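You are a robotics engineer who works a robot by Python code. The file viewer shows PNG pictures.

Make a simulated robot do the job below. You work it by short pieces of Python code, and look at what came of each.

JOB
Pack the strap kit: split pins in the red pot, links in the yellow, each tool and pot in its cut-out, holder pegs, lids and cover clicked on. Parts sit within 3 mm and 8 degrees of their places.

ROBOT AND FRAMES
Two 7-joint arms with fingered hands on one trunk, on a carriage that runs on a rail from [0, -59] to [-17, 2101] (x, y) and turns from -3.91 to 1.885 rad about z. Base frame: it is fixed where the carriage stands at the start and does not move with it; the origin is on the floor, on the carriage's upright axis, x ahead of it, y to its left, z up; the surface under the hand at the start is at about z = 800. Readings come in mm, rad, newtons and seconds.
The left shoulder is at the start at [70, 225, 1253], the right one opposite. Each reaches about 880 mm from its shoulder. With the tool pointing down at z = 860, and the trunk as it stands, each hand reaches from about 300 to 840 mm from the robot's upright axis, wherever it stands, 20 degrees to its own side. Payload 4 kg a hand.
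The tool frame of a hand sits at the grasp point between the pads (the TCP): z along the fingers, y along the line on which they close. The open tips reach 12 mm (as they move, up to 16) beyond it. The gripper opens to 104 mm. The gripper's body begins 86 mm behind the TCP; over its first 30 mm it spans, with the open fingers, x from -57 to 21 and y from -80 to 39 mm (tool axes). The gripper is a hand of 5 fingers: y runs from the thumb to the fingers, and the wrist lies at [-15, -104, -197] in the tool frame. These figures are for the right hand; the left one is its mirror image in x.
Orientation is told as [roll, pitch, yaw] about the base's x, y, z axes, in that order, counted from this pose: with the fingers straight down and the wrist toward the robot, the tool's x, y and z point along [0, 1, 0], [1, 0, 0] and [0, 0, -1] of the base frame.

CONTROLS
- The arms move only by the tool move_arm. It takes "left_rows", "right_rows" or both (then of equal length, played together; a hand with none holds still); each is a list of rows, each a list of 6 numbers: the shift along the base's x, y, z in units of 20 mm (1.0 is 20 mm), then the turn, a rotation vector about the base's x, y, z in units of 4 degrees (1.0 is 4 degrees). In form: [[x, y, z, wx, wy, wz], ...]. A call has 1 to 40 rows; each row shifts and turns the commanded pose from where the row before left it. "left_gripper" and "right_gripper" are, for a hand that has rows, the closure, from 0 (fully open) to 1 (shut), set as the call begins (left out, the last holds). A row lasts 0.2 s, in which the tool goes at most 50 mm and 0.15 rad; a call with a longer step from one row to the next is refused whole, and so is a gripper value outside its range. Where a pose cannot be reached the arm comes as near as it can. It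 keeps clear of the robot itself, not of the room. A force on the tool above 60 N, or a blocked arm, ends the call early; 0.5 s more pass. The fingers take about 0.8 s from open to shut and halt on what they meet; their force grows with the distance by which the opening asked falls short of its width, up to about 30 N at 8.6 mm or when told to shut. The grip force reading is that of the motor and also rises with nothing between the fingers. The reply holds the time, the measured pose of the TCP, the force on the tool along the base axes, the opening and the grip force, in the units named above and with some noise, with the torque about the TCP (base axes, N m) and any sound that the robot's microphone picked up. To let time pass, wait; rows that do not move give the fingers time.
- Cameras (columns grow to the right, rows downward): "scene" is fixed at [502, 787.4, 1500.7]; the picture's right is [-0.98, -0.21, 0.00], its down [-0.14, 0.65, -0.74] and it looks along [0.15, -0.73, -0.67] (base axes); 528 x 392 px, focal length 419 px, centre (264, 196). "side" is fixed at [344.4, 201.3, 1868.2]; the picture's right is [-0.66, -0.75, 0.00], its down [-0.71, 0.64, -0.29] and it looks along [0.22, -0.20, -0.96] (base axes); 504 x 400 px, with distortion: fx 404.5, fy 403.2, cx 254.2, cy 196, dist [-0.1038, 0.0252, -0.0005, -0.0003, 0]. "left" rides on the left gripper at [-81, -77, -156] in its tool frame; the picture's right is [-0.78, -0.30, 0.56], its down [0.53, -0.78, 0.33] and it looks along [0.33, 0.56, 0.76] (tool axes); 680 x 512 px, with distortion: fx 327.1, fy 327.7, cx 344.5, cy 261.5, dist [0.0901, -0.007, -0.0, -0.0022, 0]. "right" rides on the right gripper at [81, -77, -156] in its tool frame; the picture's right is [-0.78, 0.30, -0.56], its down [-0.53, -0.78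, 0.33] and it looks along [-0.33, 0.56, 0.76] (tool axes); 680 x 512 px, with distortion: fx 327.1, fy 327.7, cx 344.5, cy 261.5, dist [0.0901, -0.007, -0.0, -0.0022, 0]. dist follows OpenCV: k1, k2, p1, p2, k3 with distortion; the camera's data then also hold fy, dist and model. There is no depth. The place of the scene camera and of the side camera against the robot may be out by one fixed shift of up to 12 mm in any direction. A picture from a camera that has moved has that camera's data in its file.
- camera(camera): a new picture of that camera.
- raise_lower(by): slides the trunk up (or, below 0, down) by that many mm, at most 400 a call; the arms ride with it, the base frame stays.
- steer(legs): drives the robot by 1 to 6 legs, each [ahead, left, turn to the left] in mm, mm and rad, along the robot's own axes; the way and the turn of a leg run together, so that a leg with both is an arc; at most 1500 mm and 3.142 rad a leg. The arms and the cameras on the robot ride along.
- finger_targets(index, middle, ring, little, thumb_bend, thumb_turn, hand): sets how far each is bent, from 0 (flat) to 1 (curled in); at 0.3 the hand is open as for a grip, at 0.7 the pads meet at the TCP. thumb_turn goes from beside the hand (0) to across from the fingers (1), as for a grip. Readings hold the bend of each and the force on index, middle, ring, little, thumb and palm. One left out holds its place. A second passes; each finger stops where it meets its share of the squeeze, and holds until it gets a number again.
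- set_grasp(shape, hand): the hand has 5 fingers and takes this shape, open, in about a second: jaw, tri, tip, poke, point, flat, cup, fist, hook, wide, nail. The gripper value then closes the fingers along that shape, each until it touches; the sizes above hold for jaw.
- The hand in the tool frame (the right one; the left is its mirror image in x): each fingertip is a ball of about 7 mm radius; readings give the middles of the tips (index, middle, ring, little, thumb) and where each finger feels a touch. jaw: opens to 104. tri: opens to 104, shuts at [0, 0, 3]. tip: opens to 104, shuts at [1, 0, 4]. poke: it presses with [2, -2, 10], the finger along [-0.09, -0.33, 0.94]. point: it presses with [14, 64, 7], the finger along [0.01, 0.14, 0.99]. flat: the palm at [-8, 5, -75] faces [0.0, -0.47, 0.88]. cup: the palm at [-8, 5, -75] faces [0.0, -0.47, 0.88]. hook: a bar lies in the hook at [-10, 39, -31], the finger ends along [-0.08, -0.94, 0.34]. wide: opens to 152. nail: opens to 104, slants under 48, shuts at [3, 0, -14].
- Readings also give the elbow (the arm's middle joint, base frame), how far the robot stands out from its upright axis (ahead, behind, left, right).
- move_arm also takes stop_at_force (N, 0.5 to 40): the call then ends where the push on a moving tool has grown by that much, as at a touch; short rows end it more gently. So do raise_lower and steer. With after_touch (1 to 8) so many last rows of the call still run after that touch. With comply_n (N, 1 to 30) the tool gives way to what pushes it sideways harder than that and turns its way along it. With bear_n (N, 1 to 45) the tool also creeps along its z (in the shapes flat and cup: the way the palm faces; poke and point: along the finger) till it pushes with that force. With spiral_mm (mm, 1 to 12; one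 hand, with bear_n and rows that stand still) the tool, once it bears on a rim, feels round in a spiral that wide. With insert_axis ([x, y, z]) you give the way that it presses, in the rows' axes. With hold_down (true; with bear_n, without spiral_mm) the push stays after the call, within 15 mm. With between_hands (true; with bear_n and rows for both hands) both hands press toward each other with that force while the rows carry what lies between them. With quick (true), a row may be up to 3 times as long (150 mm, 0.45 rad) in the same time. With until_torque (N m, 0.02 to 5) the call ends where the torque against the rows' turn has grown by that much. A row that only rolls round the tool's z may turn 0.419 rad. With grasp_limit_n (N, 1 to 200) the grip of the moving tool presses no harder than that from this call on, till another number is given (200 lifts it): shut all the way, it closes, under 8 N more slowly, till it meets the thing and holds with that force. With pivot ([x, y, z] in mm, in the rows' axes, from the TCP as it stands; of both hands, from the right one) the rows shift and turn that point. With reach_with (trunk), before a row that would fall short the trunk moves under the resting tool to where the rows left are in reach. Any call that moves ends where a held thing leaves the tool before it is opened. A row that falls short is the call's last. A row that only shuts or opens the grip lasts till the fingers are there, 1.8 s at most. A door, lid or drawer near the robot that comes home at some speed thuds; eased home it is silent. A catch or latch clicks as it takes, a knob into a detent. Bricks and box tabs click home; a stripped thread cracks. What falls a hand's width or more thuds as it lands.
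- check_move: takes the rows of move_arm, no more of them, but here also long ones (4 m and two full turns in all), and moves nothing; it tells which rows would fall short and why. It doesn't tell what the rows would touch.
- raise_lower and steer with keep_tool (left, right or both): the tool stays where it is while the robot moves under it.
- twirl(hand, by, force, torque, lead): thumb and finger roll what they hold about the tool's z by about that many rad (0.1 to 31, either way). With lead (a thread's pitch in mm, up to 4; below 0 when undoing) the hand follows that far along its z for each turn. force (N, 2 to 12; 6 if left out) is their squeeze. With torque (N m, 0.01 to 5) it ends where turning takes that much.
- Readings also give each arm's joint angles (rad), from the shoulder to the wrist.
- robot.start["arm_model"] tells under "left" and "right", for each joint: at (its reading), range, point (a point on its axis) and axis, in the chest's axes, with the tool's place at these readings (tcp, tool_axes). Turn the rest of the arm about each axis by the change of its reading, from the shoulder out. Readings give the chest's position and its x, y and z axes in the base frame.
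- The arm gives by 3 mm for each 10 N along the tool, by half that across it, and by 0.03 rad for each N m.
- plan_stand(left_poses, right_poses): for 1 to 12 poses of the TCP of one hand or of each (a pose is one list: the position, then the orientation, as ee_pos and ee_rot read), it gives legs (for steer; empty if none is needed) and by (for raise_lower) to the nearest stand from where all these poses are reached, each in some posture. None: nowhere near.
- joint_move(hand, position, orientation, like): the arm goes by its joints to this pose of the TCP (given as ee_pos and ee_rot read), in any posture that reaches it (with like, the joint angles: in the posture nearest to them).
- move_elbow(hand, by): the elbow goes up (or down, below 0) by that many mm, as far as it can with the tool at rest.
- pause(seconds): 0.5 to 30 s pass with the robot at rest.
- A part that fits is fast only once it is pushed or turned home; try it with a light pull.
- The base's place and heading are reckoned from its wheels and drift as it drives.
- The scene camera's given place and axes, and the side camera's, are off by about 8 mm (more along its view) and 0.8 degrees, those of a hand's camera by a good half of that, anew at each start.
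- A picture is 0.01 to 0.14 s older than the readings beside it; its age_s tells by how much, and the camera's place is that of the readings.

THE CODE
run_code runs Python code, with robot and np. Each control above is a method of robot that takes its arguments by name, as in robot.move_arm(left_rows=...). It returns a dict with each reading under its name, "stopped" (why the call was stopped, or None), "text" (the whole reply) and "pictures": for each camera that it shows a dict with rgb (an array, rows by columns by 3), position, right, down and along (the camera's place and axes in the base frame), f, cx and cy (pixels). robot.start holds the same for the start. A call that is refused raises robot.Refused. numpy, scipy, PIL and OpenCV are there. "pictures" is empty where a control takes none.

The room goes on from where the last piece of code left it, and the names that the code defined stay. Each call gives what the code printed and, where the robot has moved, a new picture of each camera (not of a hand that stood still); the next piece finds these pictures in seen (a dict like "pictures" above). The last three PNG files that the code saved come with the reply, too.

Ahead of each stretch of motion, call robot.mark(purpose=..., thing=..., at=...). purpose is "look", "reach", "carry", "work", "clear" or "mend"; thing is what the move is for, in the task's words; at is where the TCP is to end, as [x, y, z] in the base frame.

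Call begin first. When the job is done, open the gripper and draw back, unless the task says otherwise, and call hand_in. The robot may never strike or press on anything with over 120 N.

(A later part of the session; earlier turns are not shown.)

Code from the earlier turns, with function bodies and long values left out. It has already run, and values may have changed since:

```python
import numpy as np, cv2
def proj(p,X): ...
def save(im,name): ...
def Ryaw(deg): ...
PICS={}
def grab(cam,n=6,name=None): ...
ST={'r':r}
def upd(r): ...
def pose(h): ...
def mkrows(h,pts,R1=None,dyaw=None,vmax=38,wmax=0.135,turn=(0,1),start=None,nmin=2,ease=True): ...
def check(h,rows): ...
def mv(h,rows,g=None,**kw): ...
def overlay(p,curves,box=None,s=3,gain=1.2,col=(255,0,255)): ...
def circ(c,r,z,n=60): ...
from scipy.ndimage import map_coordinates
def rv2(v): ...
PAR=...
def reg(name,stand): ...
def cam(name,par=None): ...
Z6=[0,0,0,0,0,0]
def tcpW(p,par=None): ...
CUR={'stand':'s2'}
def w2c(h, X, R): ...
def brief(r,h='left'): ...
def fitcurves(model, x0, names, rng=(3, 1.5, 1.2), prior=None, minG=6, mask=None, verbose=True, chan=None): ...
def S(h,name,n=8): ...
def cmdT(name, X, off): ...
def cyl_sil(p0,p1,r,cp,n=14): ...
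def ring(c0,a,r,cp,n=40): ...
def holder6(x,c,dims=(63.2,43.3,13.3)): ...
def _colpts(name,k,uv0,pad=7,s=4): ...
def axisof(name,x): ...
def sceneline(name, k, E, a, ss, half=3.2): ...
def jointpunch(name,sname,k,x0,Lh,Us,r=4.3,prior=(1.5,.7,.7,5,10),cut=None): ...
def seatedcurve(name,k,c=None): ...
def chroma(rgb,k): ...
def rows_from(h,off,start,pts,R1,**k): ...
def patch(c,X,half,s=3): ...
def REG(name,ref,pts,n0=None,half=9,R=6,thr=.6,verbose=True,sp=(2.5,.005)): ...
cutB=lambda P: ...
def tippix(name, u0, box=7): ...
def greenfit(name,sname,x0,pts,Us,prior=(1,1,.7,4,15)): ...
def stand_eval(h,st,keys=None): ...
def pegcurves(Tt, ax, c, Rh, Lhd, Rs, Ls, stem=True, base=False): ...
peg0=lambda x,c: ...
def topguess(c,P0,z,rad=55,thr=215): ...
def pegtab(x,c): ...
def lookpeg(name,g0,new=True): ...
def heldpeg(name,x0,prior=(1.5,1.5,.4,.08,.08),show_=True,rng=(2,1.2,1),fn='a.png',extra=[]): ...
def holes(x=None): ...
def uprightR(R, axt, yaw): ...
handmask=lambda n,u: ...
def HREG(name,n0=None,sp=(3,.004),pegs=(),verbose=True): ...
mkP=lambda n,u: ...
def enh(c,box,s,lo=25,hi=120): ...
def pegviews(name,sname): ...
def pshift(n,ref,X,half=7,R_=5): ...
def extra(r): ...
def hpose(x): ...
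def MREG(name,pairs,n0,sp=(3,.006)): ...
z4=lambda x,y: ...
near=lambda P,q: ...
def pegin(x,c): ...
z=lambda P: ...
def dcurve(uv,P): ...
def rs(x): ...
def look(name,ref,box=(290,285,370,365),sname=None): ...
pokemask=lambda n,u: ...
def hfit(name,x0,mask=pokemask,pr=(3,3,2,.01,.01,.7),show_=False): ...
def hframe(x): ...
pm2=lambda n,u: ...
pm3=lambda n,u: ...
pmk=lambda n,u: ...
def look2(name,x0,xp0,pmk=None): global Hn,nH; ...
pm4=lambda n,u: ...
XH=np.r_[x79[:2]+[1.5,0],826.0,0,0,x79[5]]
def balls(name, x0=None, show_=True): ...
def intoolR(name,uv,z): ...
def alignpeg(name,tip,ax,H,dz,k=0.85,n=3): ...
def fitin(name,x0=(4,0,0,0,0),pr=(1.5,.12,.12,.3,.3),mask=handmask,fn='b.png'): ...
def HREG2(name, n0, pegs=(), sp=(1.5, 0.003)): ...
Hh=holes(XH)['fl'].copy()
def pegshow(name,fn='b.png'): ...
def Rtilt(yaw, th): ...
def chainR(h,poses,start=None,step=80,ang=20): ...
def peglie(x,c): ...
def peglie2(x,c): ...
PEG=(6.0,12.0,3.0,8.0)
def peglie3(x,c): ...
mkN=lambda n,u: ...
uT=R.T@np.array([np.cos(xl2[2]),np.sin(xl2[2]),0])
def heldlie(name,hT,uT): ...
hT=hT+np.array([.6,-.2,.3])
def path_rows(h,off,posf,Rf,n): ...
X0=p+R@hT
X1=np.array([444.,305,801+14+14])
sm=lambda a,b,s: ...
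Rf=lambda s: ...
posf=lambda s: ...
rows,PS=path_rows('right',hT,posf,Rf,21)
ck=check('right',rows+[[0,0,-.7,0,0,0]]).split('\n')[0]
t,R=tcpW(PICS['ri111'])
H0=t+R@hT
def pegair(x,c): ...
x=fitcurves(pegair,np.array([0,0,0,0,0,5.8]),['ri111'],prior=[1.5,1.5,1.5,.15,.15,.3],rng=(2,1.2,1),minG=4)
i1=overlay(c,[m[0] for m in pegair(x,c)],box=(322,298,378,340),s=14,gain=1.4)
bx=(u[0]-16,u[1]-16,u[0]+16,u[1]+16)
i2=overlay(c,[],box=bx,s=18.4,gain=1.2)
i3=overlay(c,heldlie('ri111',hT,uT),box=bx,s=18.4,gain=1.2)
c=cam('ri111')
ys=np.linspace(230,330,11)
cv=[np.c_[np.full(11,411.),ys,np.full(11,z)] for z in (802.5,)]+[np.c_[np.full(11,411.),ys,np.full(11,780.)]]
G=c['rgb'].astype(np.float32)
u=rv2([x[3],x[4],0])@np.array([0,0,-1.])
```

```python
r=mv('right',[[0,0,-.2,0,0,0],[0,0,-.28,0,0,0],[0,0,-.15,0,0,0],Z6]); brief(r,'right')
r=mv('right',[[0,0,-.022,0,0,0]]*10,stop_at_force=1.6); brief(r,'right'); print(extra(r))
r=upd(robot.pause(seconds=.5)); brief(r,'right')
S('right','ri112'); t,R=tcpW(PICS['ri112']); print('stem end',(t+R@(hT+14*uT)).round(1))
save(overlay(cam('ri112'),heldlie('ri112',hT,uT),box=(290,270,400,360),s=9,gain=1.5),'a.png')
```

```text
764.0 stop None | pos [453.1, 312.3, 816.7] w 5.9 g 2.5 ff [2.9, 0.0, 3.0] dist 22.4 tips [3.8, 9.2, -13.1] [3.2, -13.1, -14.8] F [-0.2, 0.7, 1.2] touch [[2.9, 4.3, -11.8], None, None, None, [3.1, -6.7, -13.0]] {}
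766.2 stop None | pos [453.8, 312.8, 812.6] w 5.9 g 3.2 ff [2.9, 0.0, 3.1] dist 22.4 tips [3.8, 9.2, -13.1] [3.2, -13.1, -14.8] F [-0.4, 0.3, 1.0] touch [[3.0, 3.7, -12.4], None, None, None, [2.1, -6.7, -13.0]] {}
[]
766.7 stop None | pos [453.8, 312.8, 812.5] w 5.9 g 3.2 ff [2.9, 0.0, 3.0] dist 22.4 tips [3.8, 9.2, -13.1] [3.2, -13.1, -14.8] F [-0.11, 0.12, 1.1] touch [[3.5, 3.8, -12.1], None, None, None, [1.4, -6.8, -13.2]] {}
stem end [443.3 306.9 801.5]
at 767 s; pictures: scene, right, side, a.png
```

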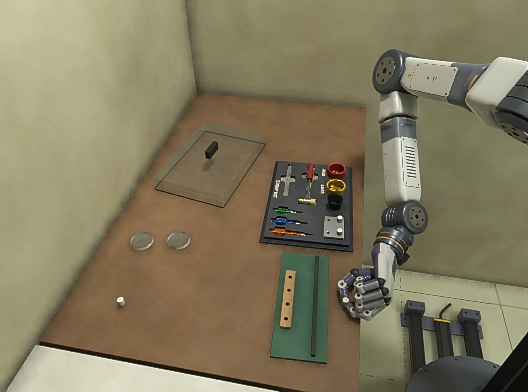

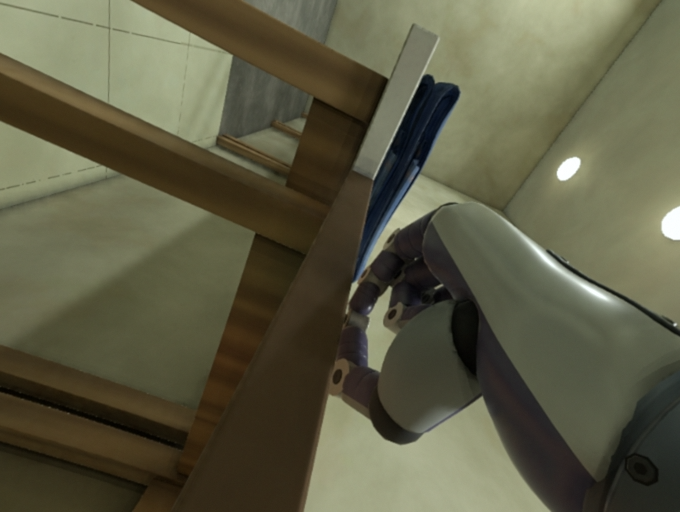

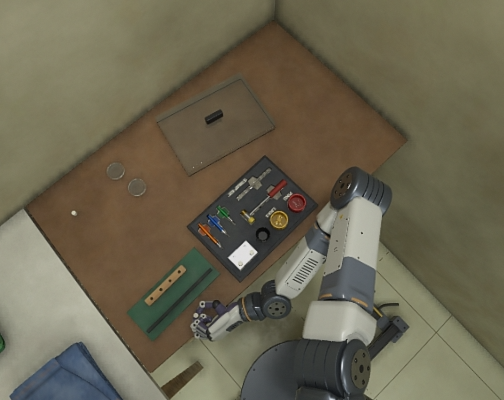

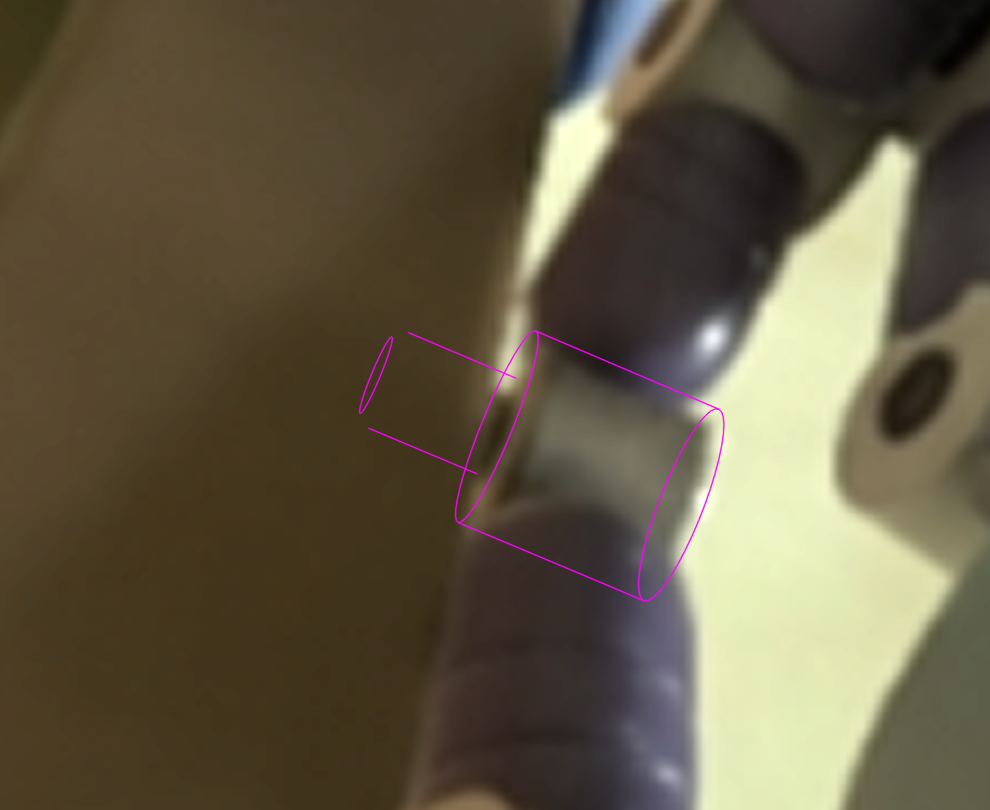

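```python
robot.mark(purpose='clear',thing='holder peg',at=[453.8,312.8,845])
r=mv('right',[Z6]*3,g=0.76); brief(r,'right')
S('right','ri113'); save(overlay(cam('ri113'),heldlie('ri113',hT,uT),box=(290,270,400,360),s=9,gain=1.5),'a.png')
```

```text
768.5 stop None | pos [453.9, 312.8, 812.2] w 25.3 g 0.2 ff [0.0, 0.0, 0.0] dist 40.8 tips [2.3, 20.9, -13.7] [2.8, -19.9, -15.1] F [0.05, -0.04, 0.51] touch None {}
at 768 s; pictures: scene, right, side, a.png
```

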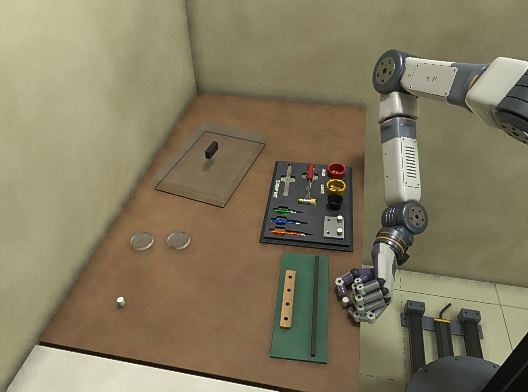

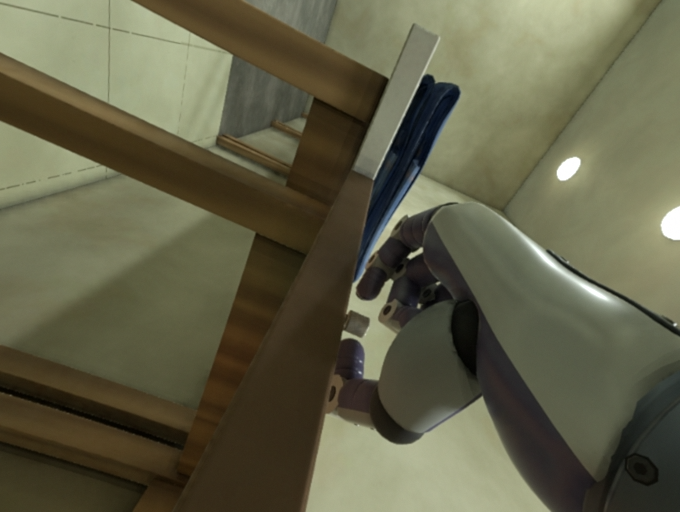

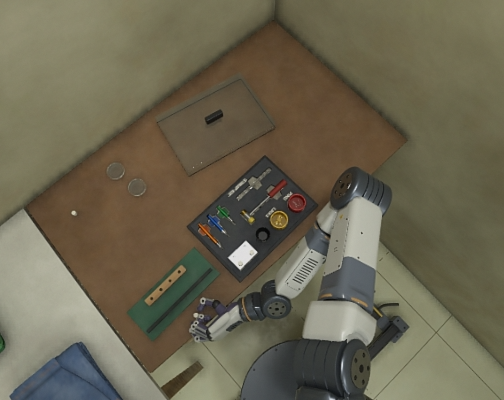

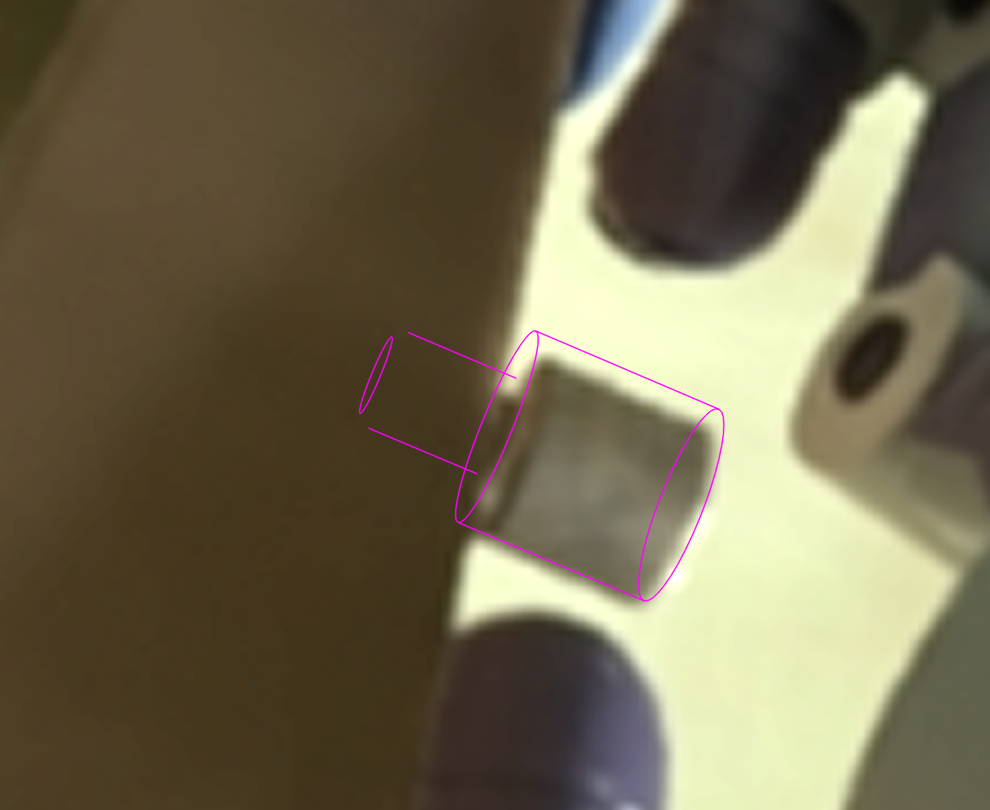

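```python
p,R=pose('right'); X0=p+R@hT; g3=np.array([446.,308.5])
Pe,Re=w2c('right',np.r_[g3,822.5+27],Ryaw(80)); X1=Pe+Re@hT; print(X0,X1,Pe)
first=[[0,0,.4,0,0,0],[0,0,.75,0,0,0]]
Xa=X0+[0,0,23]
posf=lambda s: Xa+(X1-Xa)*sm(0,.5,s)+np.array([8,0,0])*np.sin(np.pi*s)
Rf=lambda s: Rtilt(118-38*sm(.35,1,s),-72+72*sm(0,.9,s))
ST_=ST['r']; ST['r']=dict(ST_); ST['r']['right_ee_pos']=list(p+[0,0,23]); rows,PS=path_rows('right',hT,posf,Rf,14); ST['r']=ST_
ck=check('right',first+rows+[[0,0,-1.4,0,0,0]]).split('\n')[0]; print(ck,np.linalg.norm(np.array(rows)[:,3:],axis=1).max()*4*np.pi/180)
for P_,R_ in PS[1::3]: print((P_+R_@[81,-77,-156]).round(0),(P_+R_@hT).round(0))
if ck.startswith('every'):
    robot.mark(purpose='reach',thing='holder peg',at=[float(v) for v in Pe-[0,0,29]])
    r=mv('right',first+rows); print(extra(r))
    r=upd(robot.set_grasp(shape='tip',hand='right')); r=mv('right',[[0,0,-.1,0,0,0]]*4+[Z6],g=0.76,grasp_limit_n=15); brief(r,'right'); print(r['right_joint angles'])
    S('right','ri114'); save(overlay(cam('ri114'),[m[0] for m in pegcurves(np.r_[g3,822.5],np.array([0,0,1.]),cam('ri114'),*PEG)],box=(280,280,400,380),s=8,gain=1.3),'a.png')
```

```text
[443.11092789 305.10568749 813.33150248] [442.47685122 305.60331185 860.19284219] [445.72661888 306.68612858 847.34164232]
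every row is in reach 0.13943820626329198
[337. 162. 835.] [446. 305. 841.]
[348. 166. 901.] [450. 305. 853.]
[341. 201. 957.] [450. 306. 860.]
[355. 230. 995.] [447. 306. 860.]
[ 353.  245. 1003.] [442. 306. 860.]
[]
774.9 stop None | pos [445.3, 305.8, 838.5] w 27.5 g 8.6 ff [0.0, 0.1, 0.0] dist 40.7 tips [1.0, 17.4, 2.9] [-0.2, -23.3, 3.3] F [-0.2, -0.4, -0.5] touch None {}
[-0.749, 2.194, -0.241, 2.375, 2.56, 0.407, -0.981]
at 775 s; pictures: scene, right, side, a.png
```

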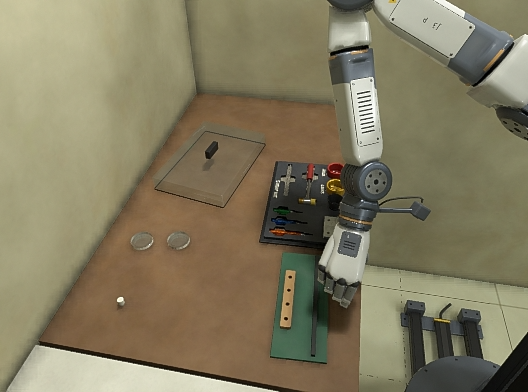

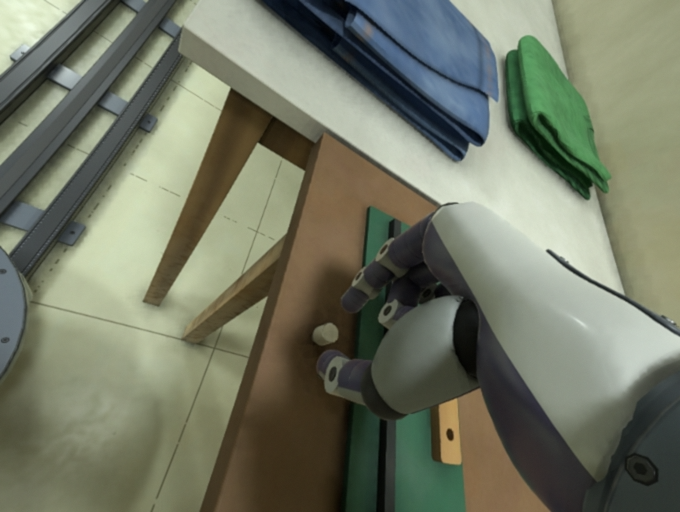

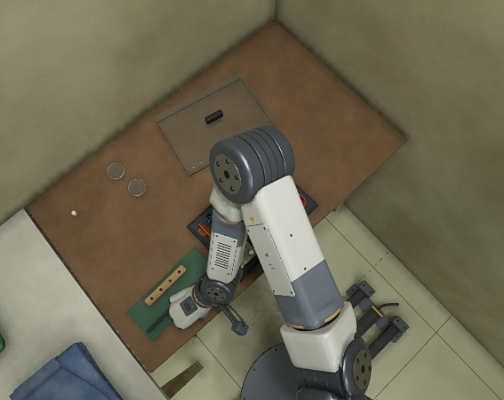

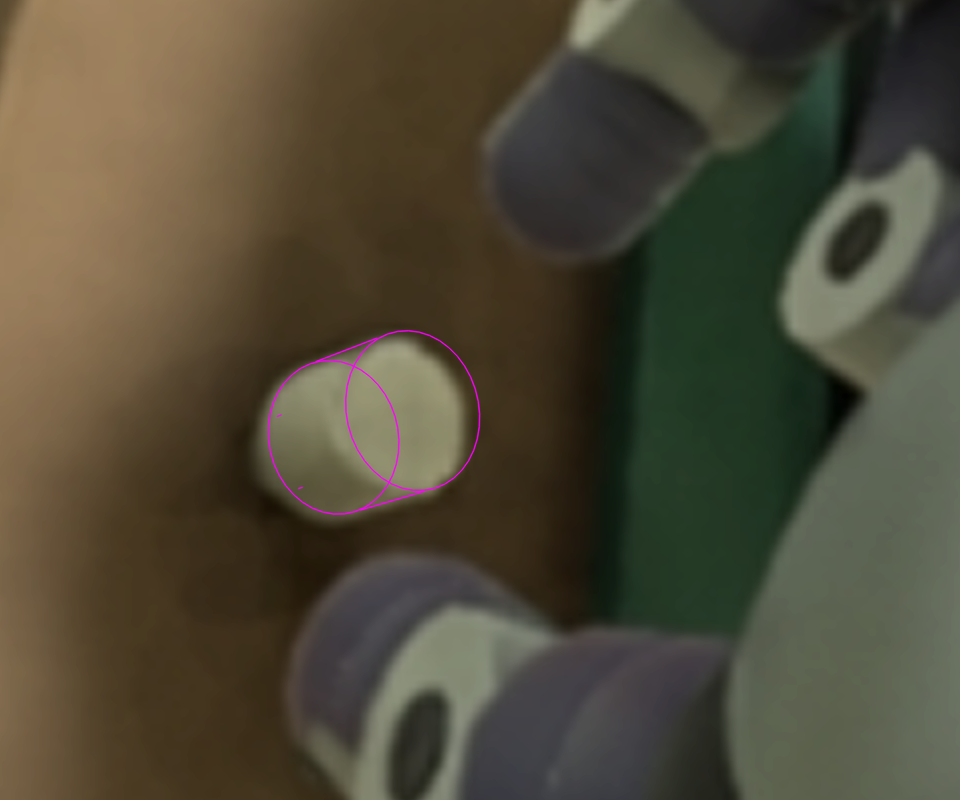

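```python
def pegtool(name,ztab,g=None,fn='a.png'):
    # upright peg on the table; ztab = table height as the arm reads it
    p_=PICS[name]; t,R=tcpW(p_); zr=p_['r']['right_ee_pos'][2]; ztop=t[2]-(zr-ztab-20); c=cam(name)
    G=cv2.GaussianBlur(c['rgb'][...,1].astype(np.float32),(0,0),.7); g=t[:2] if g is None else g; best=None
    for dx in np.arange(-8,8.1,.5):
        for dy in np.arange(-8,8.1,.5):
            Tt=np.r_[g[0]+dx,g[1]+dy,ztop]; sc=0
            for dr,sg in ((-.7,1),(.9,-1)):
                top,th=ring(Tt,np.array([0,0,1.]),6+dr,c['position'],24); bot,_=ring(Tt-[0,0,12],np.array([0,0,1.]),6+dr,c['position'],24)
                u=proj(c,np.vstack([top[np.cos(th)<.1],bot[np.cos(th)>.1]])); sc+=sg*np.log(map_coordinates(G,[u[:,1],u[:,0]],order=1)+8).mean()
            if best is None or sc>best[0]: best=(sc,Tt)
    def model(x,c):
        cv=pegcurves(np.r_[x[:2],ztop],np.array([0,0,1.]),c,x[2],12+(x[2]-6)*2,3,8,stem=False); th=np.linspace(-np.pi,np.pi,40); cv[0]=(cv[0][0],0,np.cos(th)<.1); return cv
    x=fitcurves(model,np.r_[best[1][:2],5.8],[name],prior=[3,3,.3],rng=(1.5,1.2,1),minG=4)
    q=(np.r_[x[:2],ztop]-t)@R; print('top in tool',q.round(1))
    u=proj(c,np.r_[x[:2],ztop-6]).ravel(); save(overlay(c,[m_[0] for m_ in model(x,c)],box=(u[0]-40,u[1]-45,u[0]+50,u[1]+45),s=9,gain=1.5),fn); return q
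q=pegtool('ri114',799.4)
```

```text
fit [445.83, 308.03, 5.91] n 56 med 0.17
top in tool [-0.2 -0.4 19.1]
at 775 s; pictures: a.png
```

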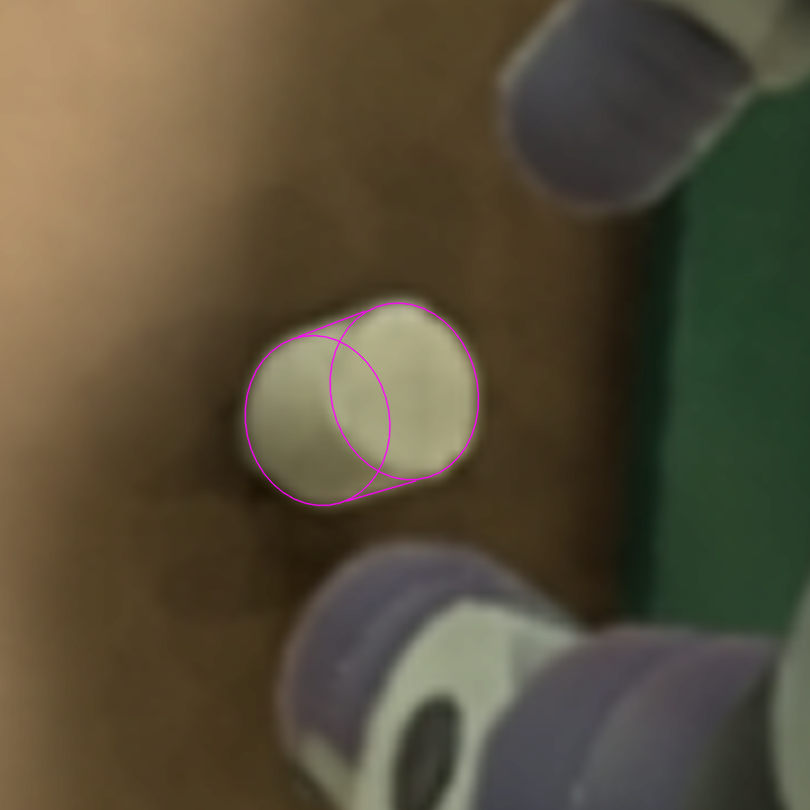

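```python
p,R=pose('right'); d=R@np.array([q[0]-.3,q[1]+1.2,0])
r=mv('right',[[d[0]/40,d[1]/40,-.35,0,0,0],[d[0]/40,d[1]/40,-.4,0,0,0],[0,0,-.16,0,0,0]]); brief(r,'right')
S('right','ri115'); q=pegtool('ri115',799.4)
```

```text
775.9 stop None | pos [444.3, 305.8, 818.6] w 24.2 g 0.0 ff [0.0, 0.0, 0.0] dist 40.8 tips [0.5, 19.4, 4.0] [0.4, -21.4, 2.7] F [-0.1, 0.7, 0.9] touch None {}
fit [444.5, 306.63, 5.86] n 56 med 0.14
top in tool [ 1.6 -1.6 -0.8]
at 776 s; pictures: scene, right, side, a.png
```

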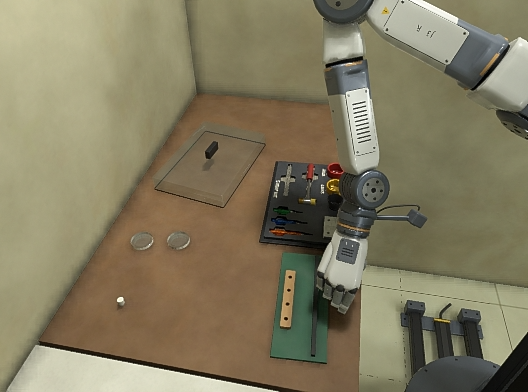

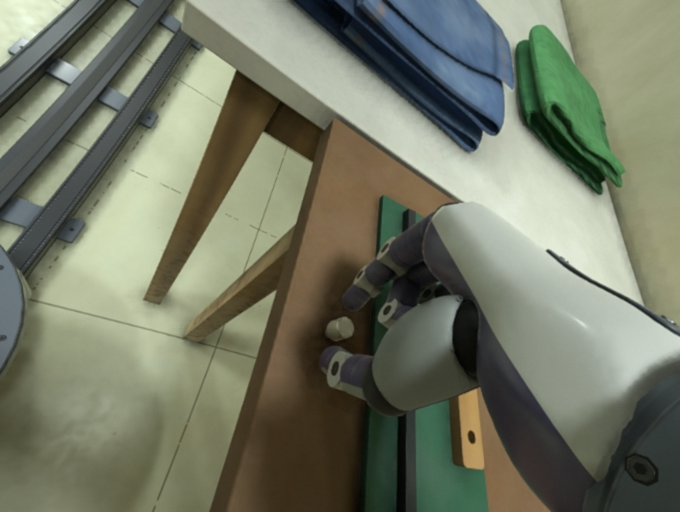

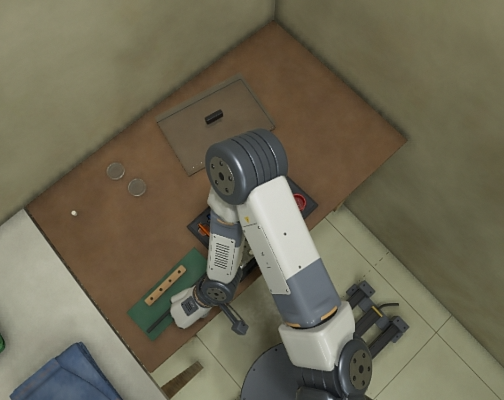

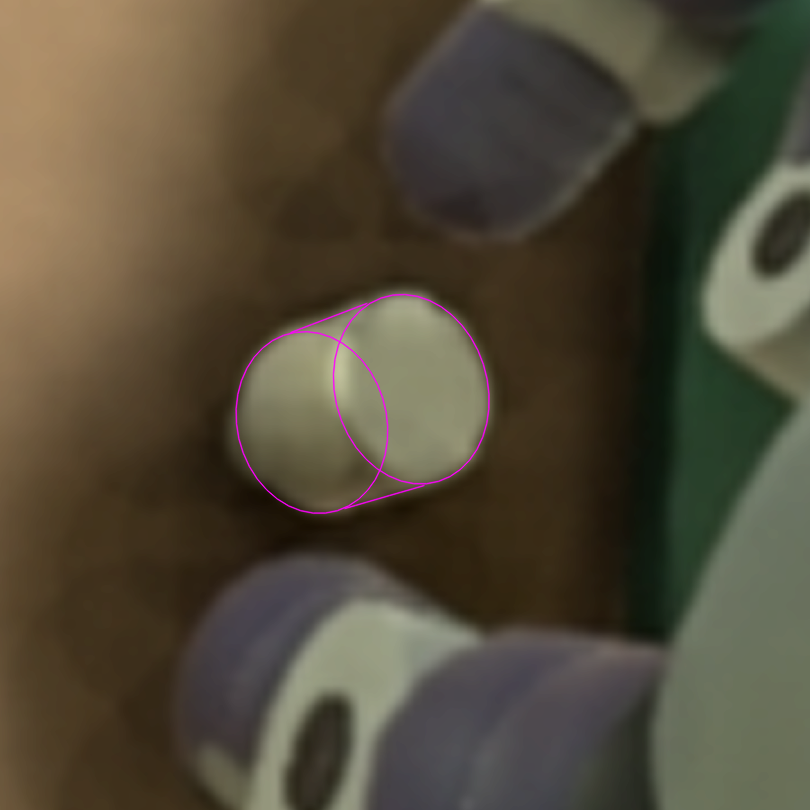

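```python
p,R=pose('right'); d=R@np.array([1.4,-.3,-1.1])
r=mv('right',[[d[0]/20,d[1]/20,d[2]/20,0,0,0],Z6]); brief(r,'right')
S('right','ri116'); q=pegtool('ri116',799.4)
```

```text
776.4 stop None | pos [445.0, 307.6, 821.2] w 24.2 g 0.1 ff [0.0, 0.0, 0.1] dist 40.8 tips [0.5, 19.4, 4.0] [0.4, -21.4, 2.7] F [-0.4, 0.2, -0.3] touch None {}
fit [445.59, 307.96, 5.89] n 56 med 0.21
top in tool [-1.1 -1.6  1.8]
at 776 s; pictures: scene, side, a.png
```

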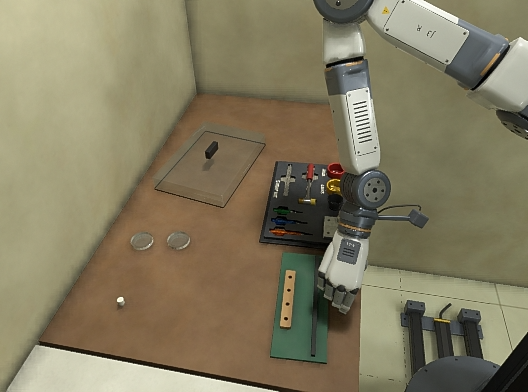

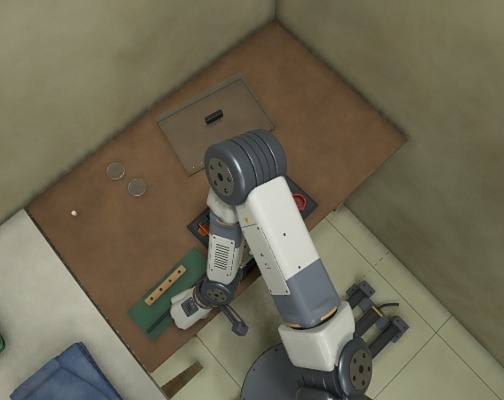

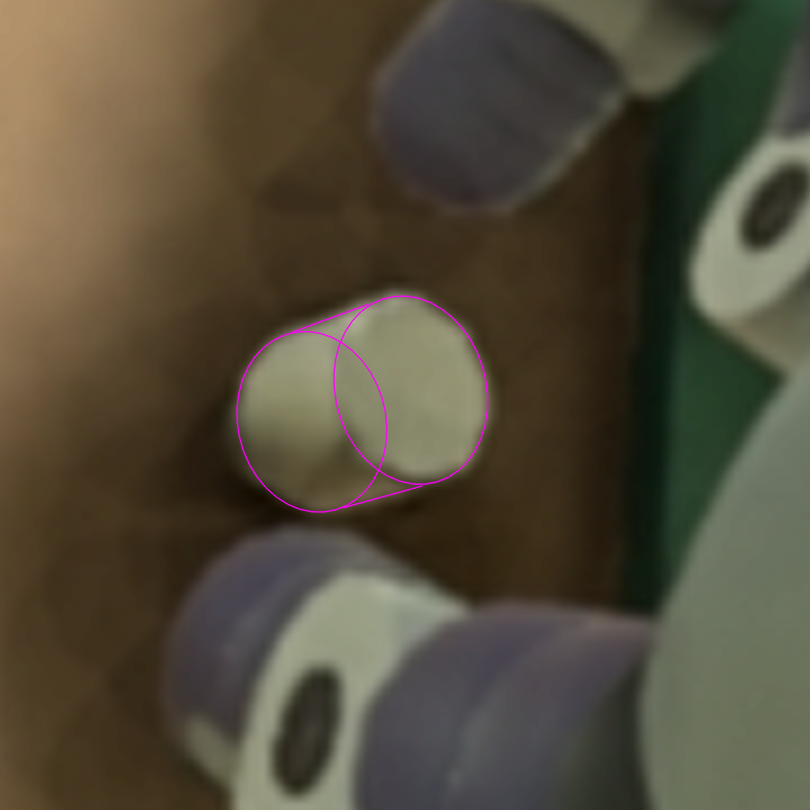

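```python
r=mv('right',[[0,0,-.025,0,0,0],Z6]); brief(r,'right')
S('right','ri117'); q=pegtool('ri117',799.4)
```

```text
776.9 stop None | pos [445.1, 307.6, 821.2] w 24.2 g 0.1 ff [0.1, 0.1, 0.0] dist 40.8 tips [0.5, 19.4, 4.0] [0.4, -21.4, 2.7] F [-0.2, 0.0, 0.0] touch None {}
fit [445.63, 307.95, 5.9] n 56 med 0.17
top in tool [-1.1 -1.6  1.8]
at 777 s; pictures: scene, side, a.png
```

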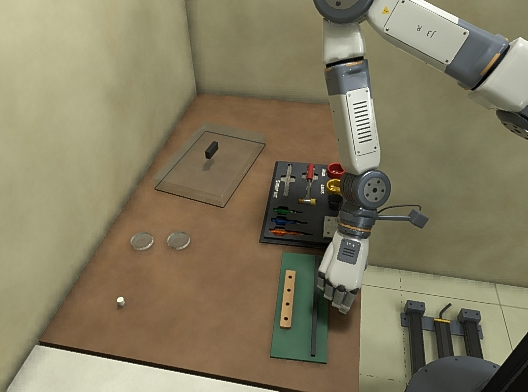

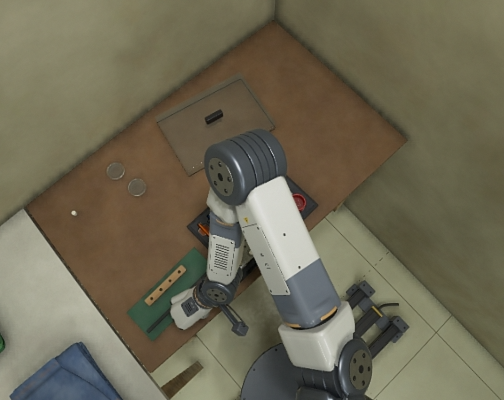

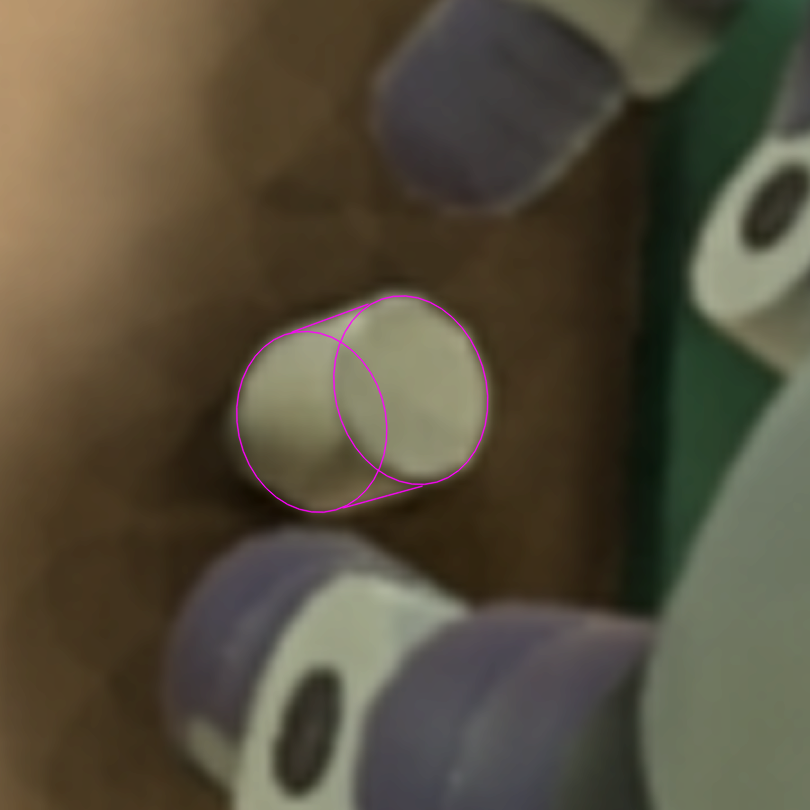

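```python
r=mv('right',[[0,0,-.03,0,0,0]]+[Z6]*4,g=1.0,grasp_limit_n=6); brief(r,'right')
def touchoff(n=4):
    o=[]
    for i in range(n):
        r_=robot.camera(camera='right')
    f=np.array(r['right_fingertips']); T=r['right_touch']; return (np.array(T[0])-f[0]).round(1),(np.array(T[4])-f[4]).round(1)
print(touchoff(0))
S('right','ri118'); q=pegtool('ri118',799.4)
```

```text
778.9 stop None | pos [444.3, 307.2, 821.2] w 6.8 g 6.3 ff [5.3, 0.0, 5.2] dist 22.7 tips [0.6, 11.3, 3.8] [-0.2, -11.4, 3.0] F [0.27, 0.15, -0.23] touch [[1.9, 6.5, 4.0], None, None, None, [0.0, -5.4, 4.0]] {}
(array([ 1.3, -4.8,  0.2]), array([0.2, 6. , 1. ]))
fit [446.25, 310.1, 5.84] n 43 med 0.23
top in tool [-1.4  1.6  1.8]
at 779 s; pictures: scene, right, side, a.png
```

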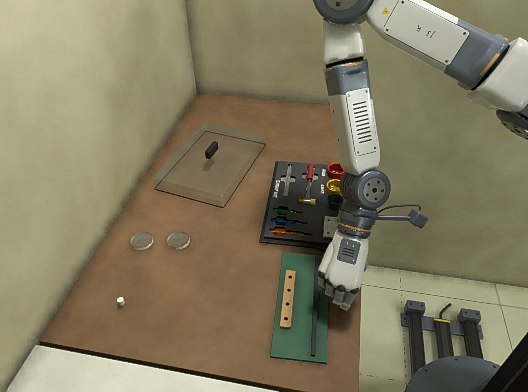

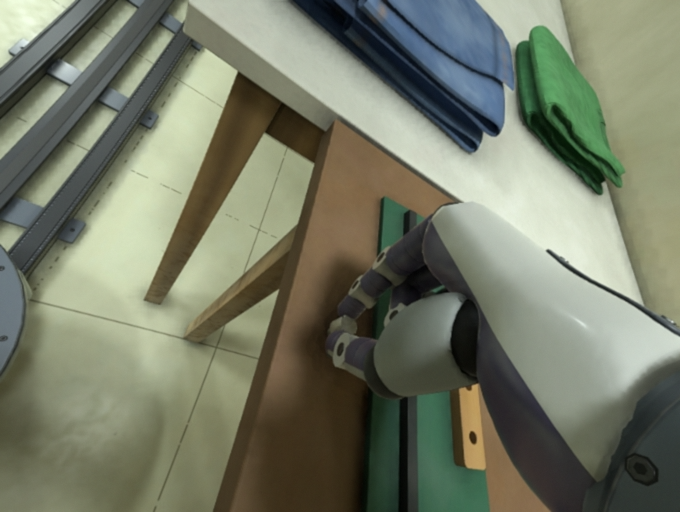

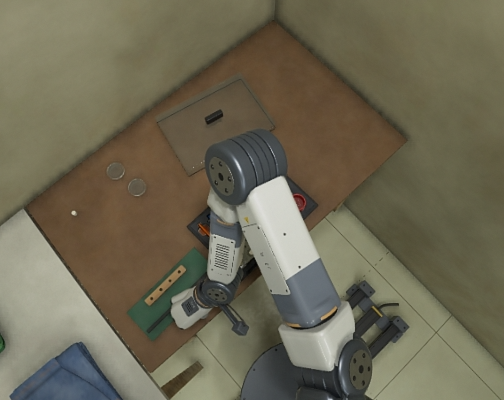

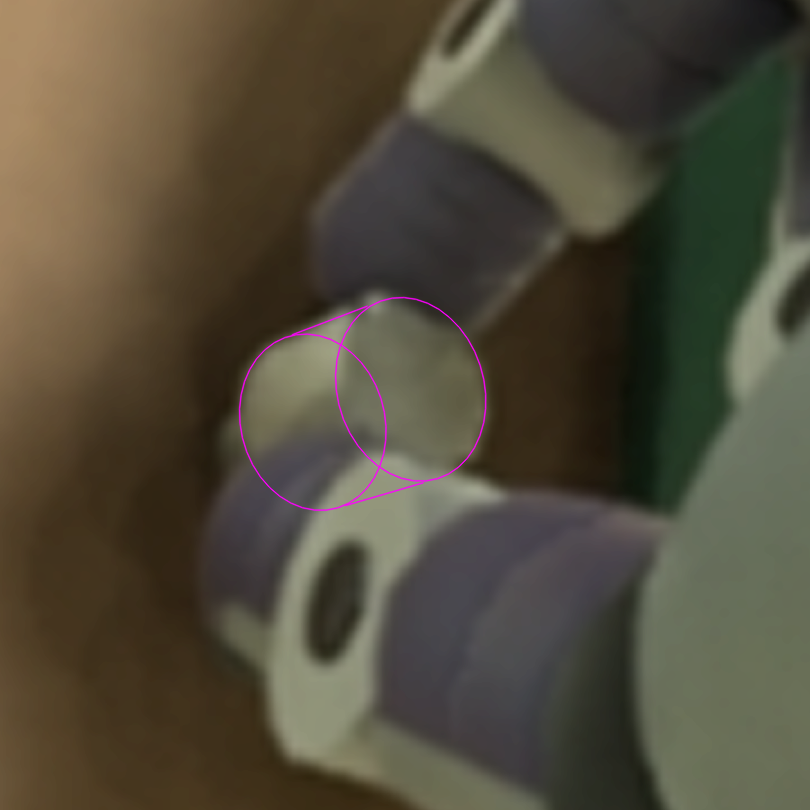

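```python
P=cmdT('ri101',Hh+[0,0,9],np.array([0.5,-1.5,20.5])); Rc_=Ryaw(60)
p,R=pose('right')
rows=mkrows('right',[p+[5,0,55],P+[0,40,35],P+[0,0,20],P],Rc_,turn=(.15,.85),vmax=34)
ck=check('right',rows+[[0,0,-.8,0,0,0]]).split('\n')[0]; print(P,len(rows),ck)
if ck.startswith('every'):
    robot.mark(purpose='carry',thing='holder peg',at=[float(v) for v in P-[0,0,9]])
    r=mv('right',[Z6]+rows,g=1.0,grasp_limit_n=11); brief(r,'right'); print(touchoff(0))
    CUR['stand']='T2'; S('right','ri119',12); HREG2('ri119',PAR['n_ri101'],('nl','nr'),sp=(3,.004)); c=cam('ri119'); t,R=tcpW(PICS['ri119']); print('tcp',t.round(1))
    save(overlay(c,[m[0] for m in holder6(XH,c)][:4]+[circ(Hh,3.2,826)],box=(295,285,385,365),s=11,gain=1.5),'b.png')
```

```text
[493.87263108 139.90438743 850.73599635] 9 every row is in reach
781.4 stop None | pos [494.1, 141.4, 850.6] w 7.7 g 10.7 ff [11.1, 0.1, 11.0] dist 20.7 tips [3.1, 11.1, 3.3] [0.7, -9.5, 3.0] F [-0.5, 0.3, -0.6] touch [[1.5, 8.0, 2.7], None, None, None, [1.1, -5.6, 2.7]] {}
(array([-1.6, -3.1, -0.6]), array([ 0.4,  3.9, -0.3]))
fit [0.53, -0.26, 0.91, 0.0, -0.0, 0.0] n 89 med 0.08
tcp [501.  137.1 854.4]
at 781 s; pictures: scene, right, side, b.png
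```

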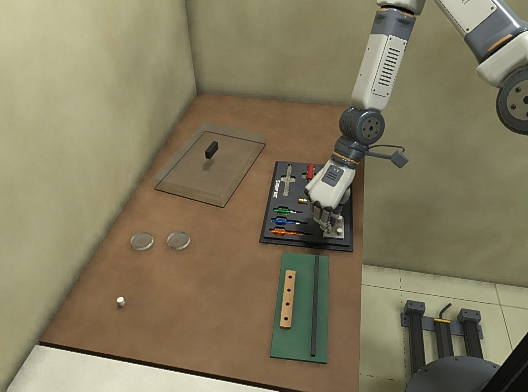

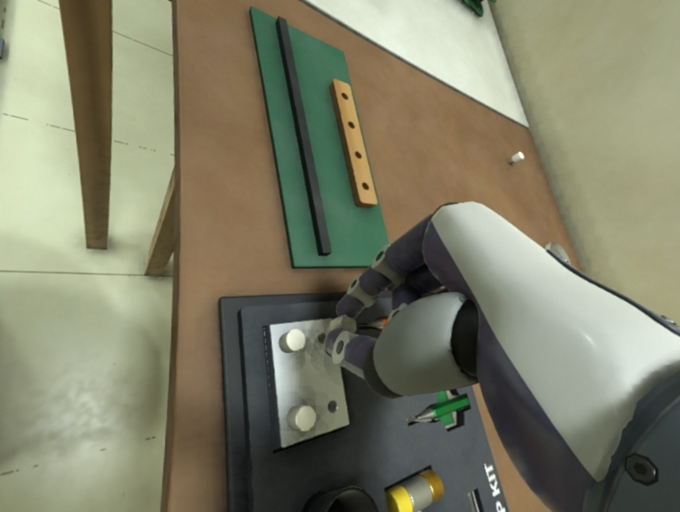

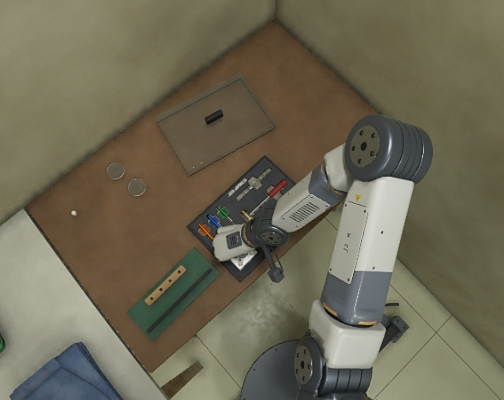

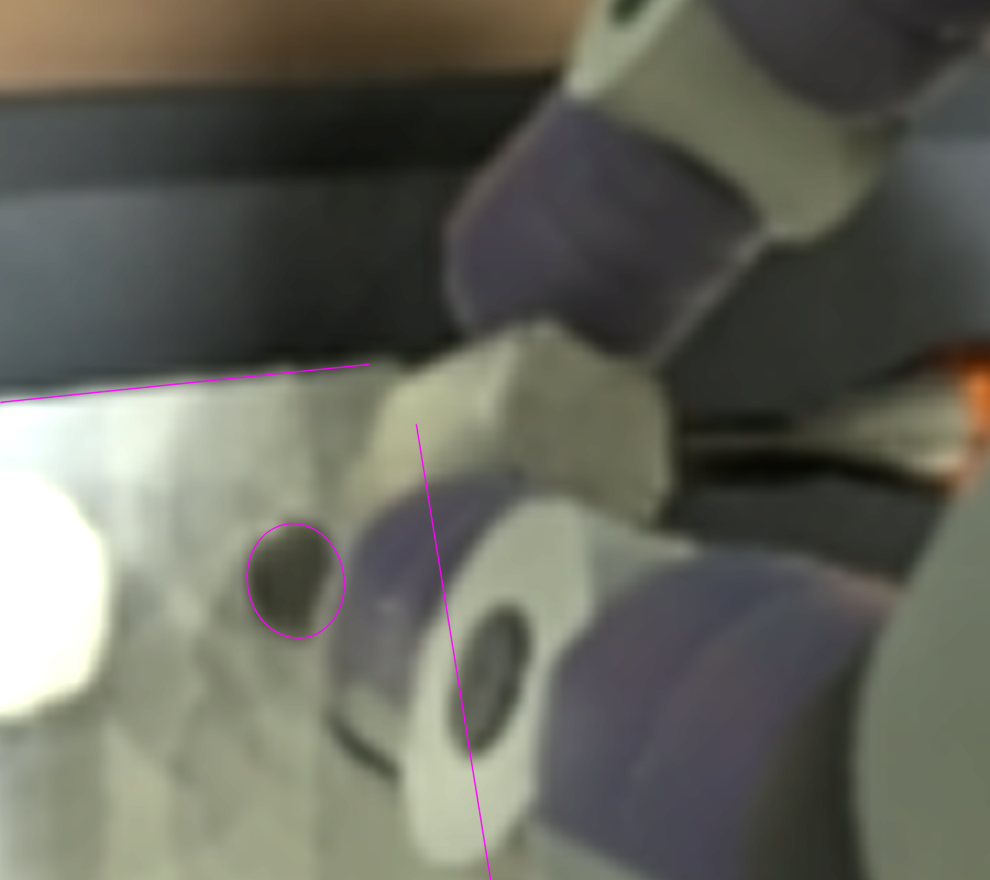

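```python
S('right','ri120',24); PAR['n_ri120']=PAR['n_ri119'].copy()
def pegov(name,top,tilt,box=(318,305,368,345),s=16,lo=30,hi=150):
    c=cam(name); t,R=tcpW(PICS[name]); a=rv2([np.radians(tilt[0]),np.radians(tilt[1]),0])@np.array([0,0,-1.]); ax=R@a; Tt=t+R@np.array(top); cp=c['position']
    cc=dict(c); cc['rgb']=(np.clip((c['rgb'].astype(np.float32)-lo)/(hi-lo),0,1)*255).astype(np.uint8)
    cv=[ring(Tt,ax,5.9,cp,40)[0],ring(Tt-12*ax,ax,5.9,cp,40)[0],ring(Tt-19.8*ax,ax,2.7,cp,30)[0]]+cyl_sil(Tt,Tt-12*ax,5.9,cp,4)
    return overlay(cc,cv,box=box,s=s,gain=1.0),overlay(cc,[],box=box,s=s,gain=1.0),np.array(top)-20*a,a
for z in (-1,0,1): print(intoolR('ri120',np.array([348.2,323.6]),z).round(1))
for z in (19,20): print(intoolR('ri120',np.array([330,330.9]),z).round(1))
i1,i0,_,_=pegov('ri120',intoolR('ri120',np.array([348.2,323.6]),0),(8,1))
j1,j0,_,_=pegov('ri118',[-.7,1.0,.6],(8,0),lo=20,hi=110)
save(np.vstack([np.hstack([i0,i1]),np.hstack([j0,j1])]),'a.png')
```

```text
[ 0.4  1.  -1. ]
[-0.1  1.5  0. ]
[-0.6  2.   1. ]
[ 0.2  0.4 19. ]
[-0.3  0.8 20. ]
at 781 s; pictures: a.png
```

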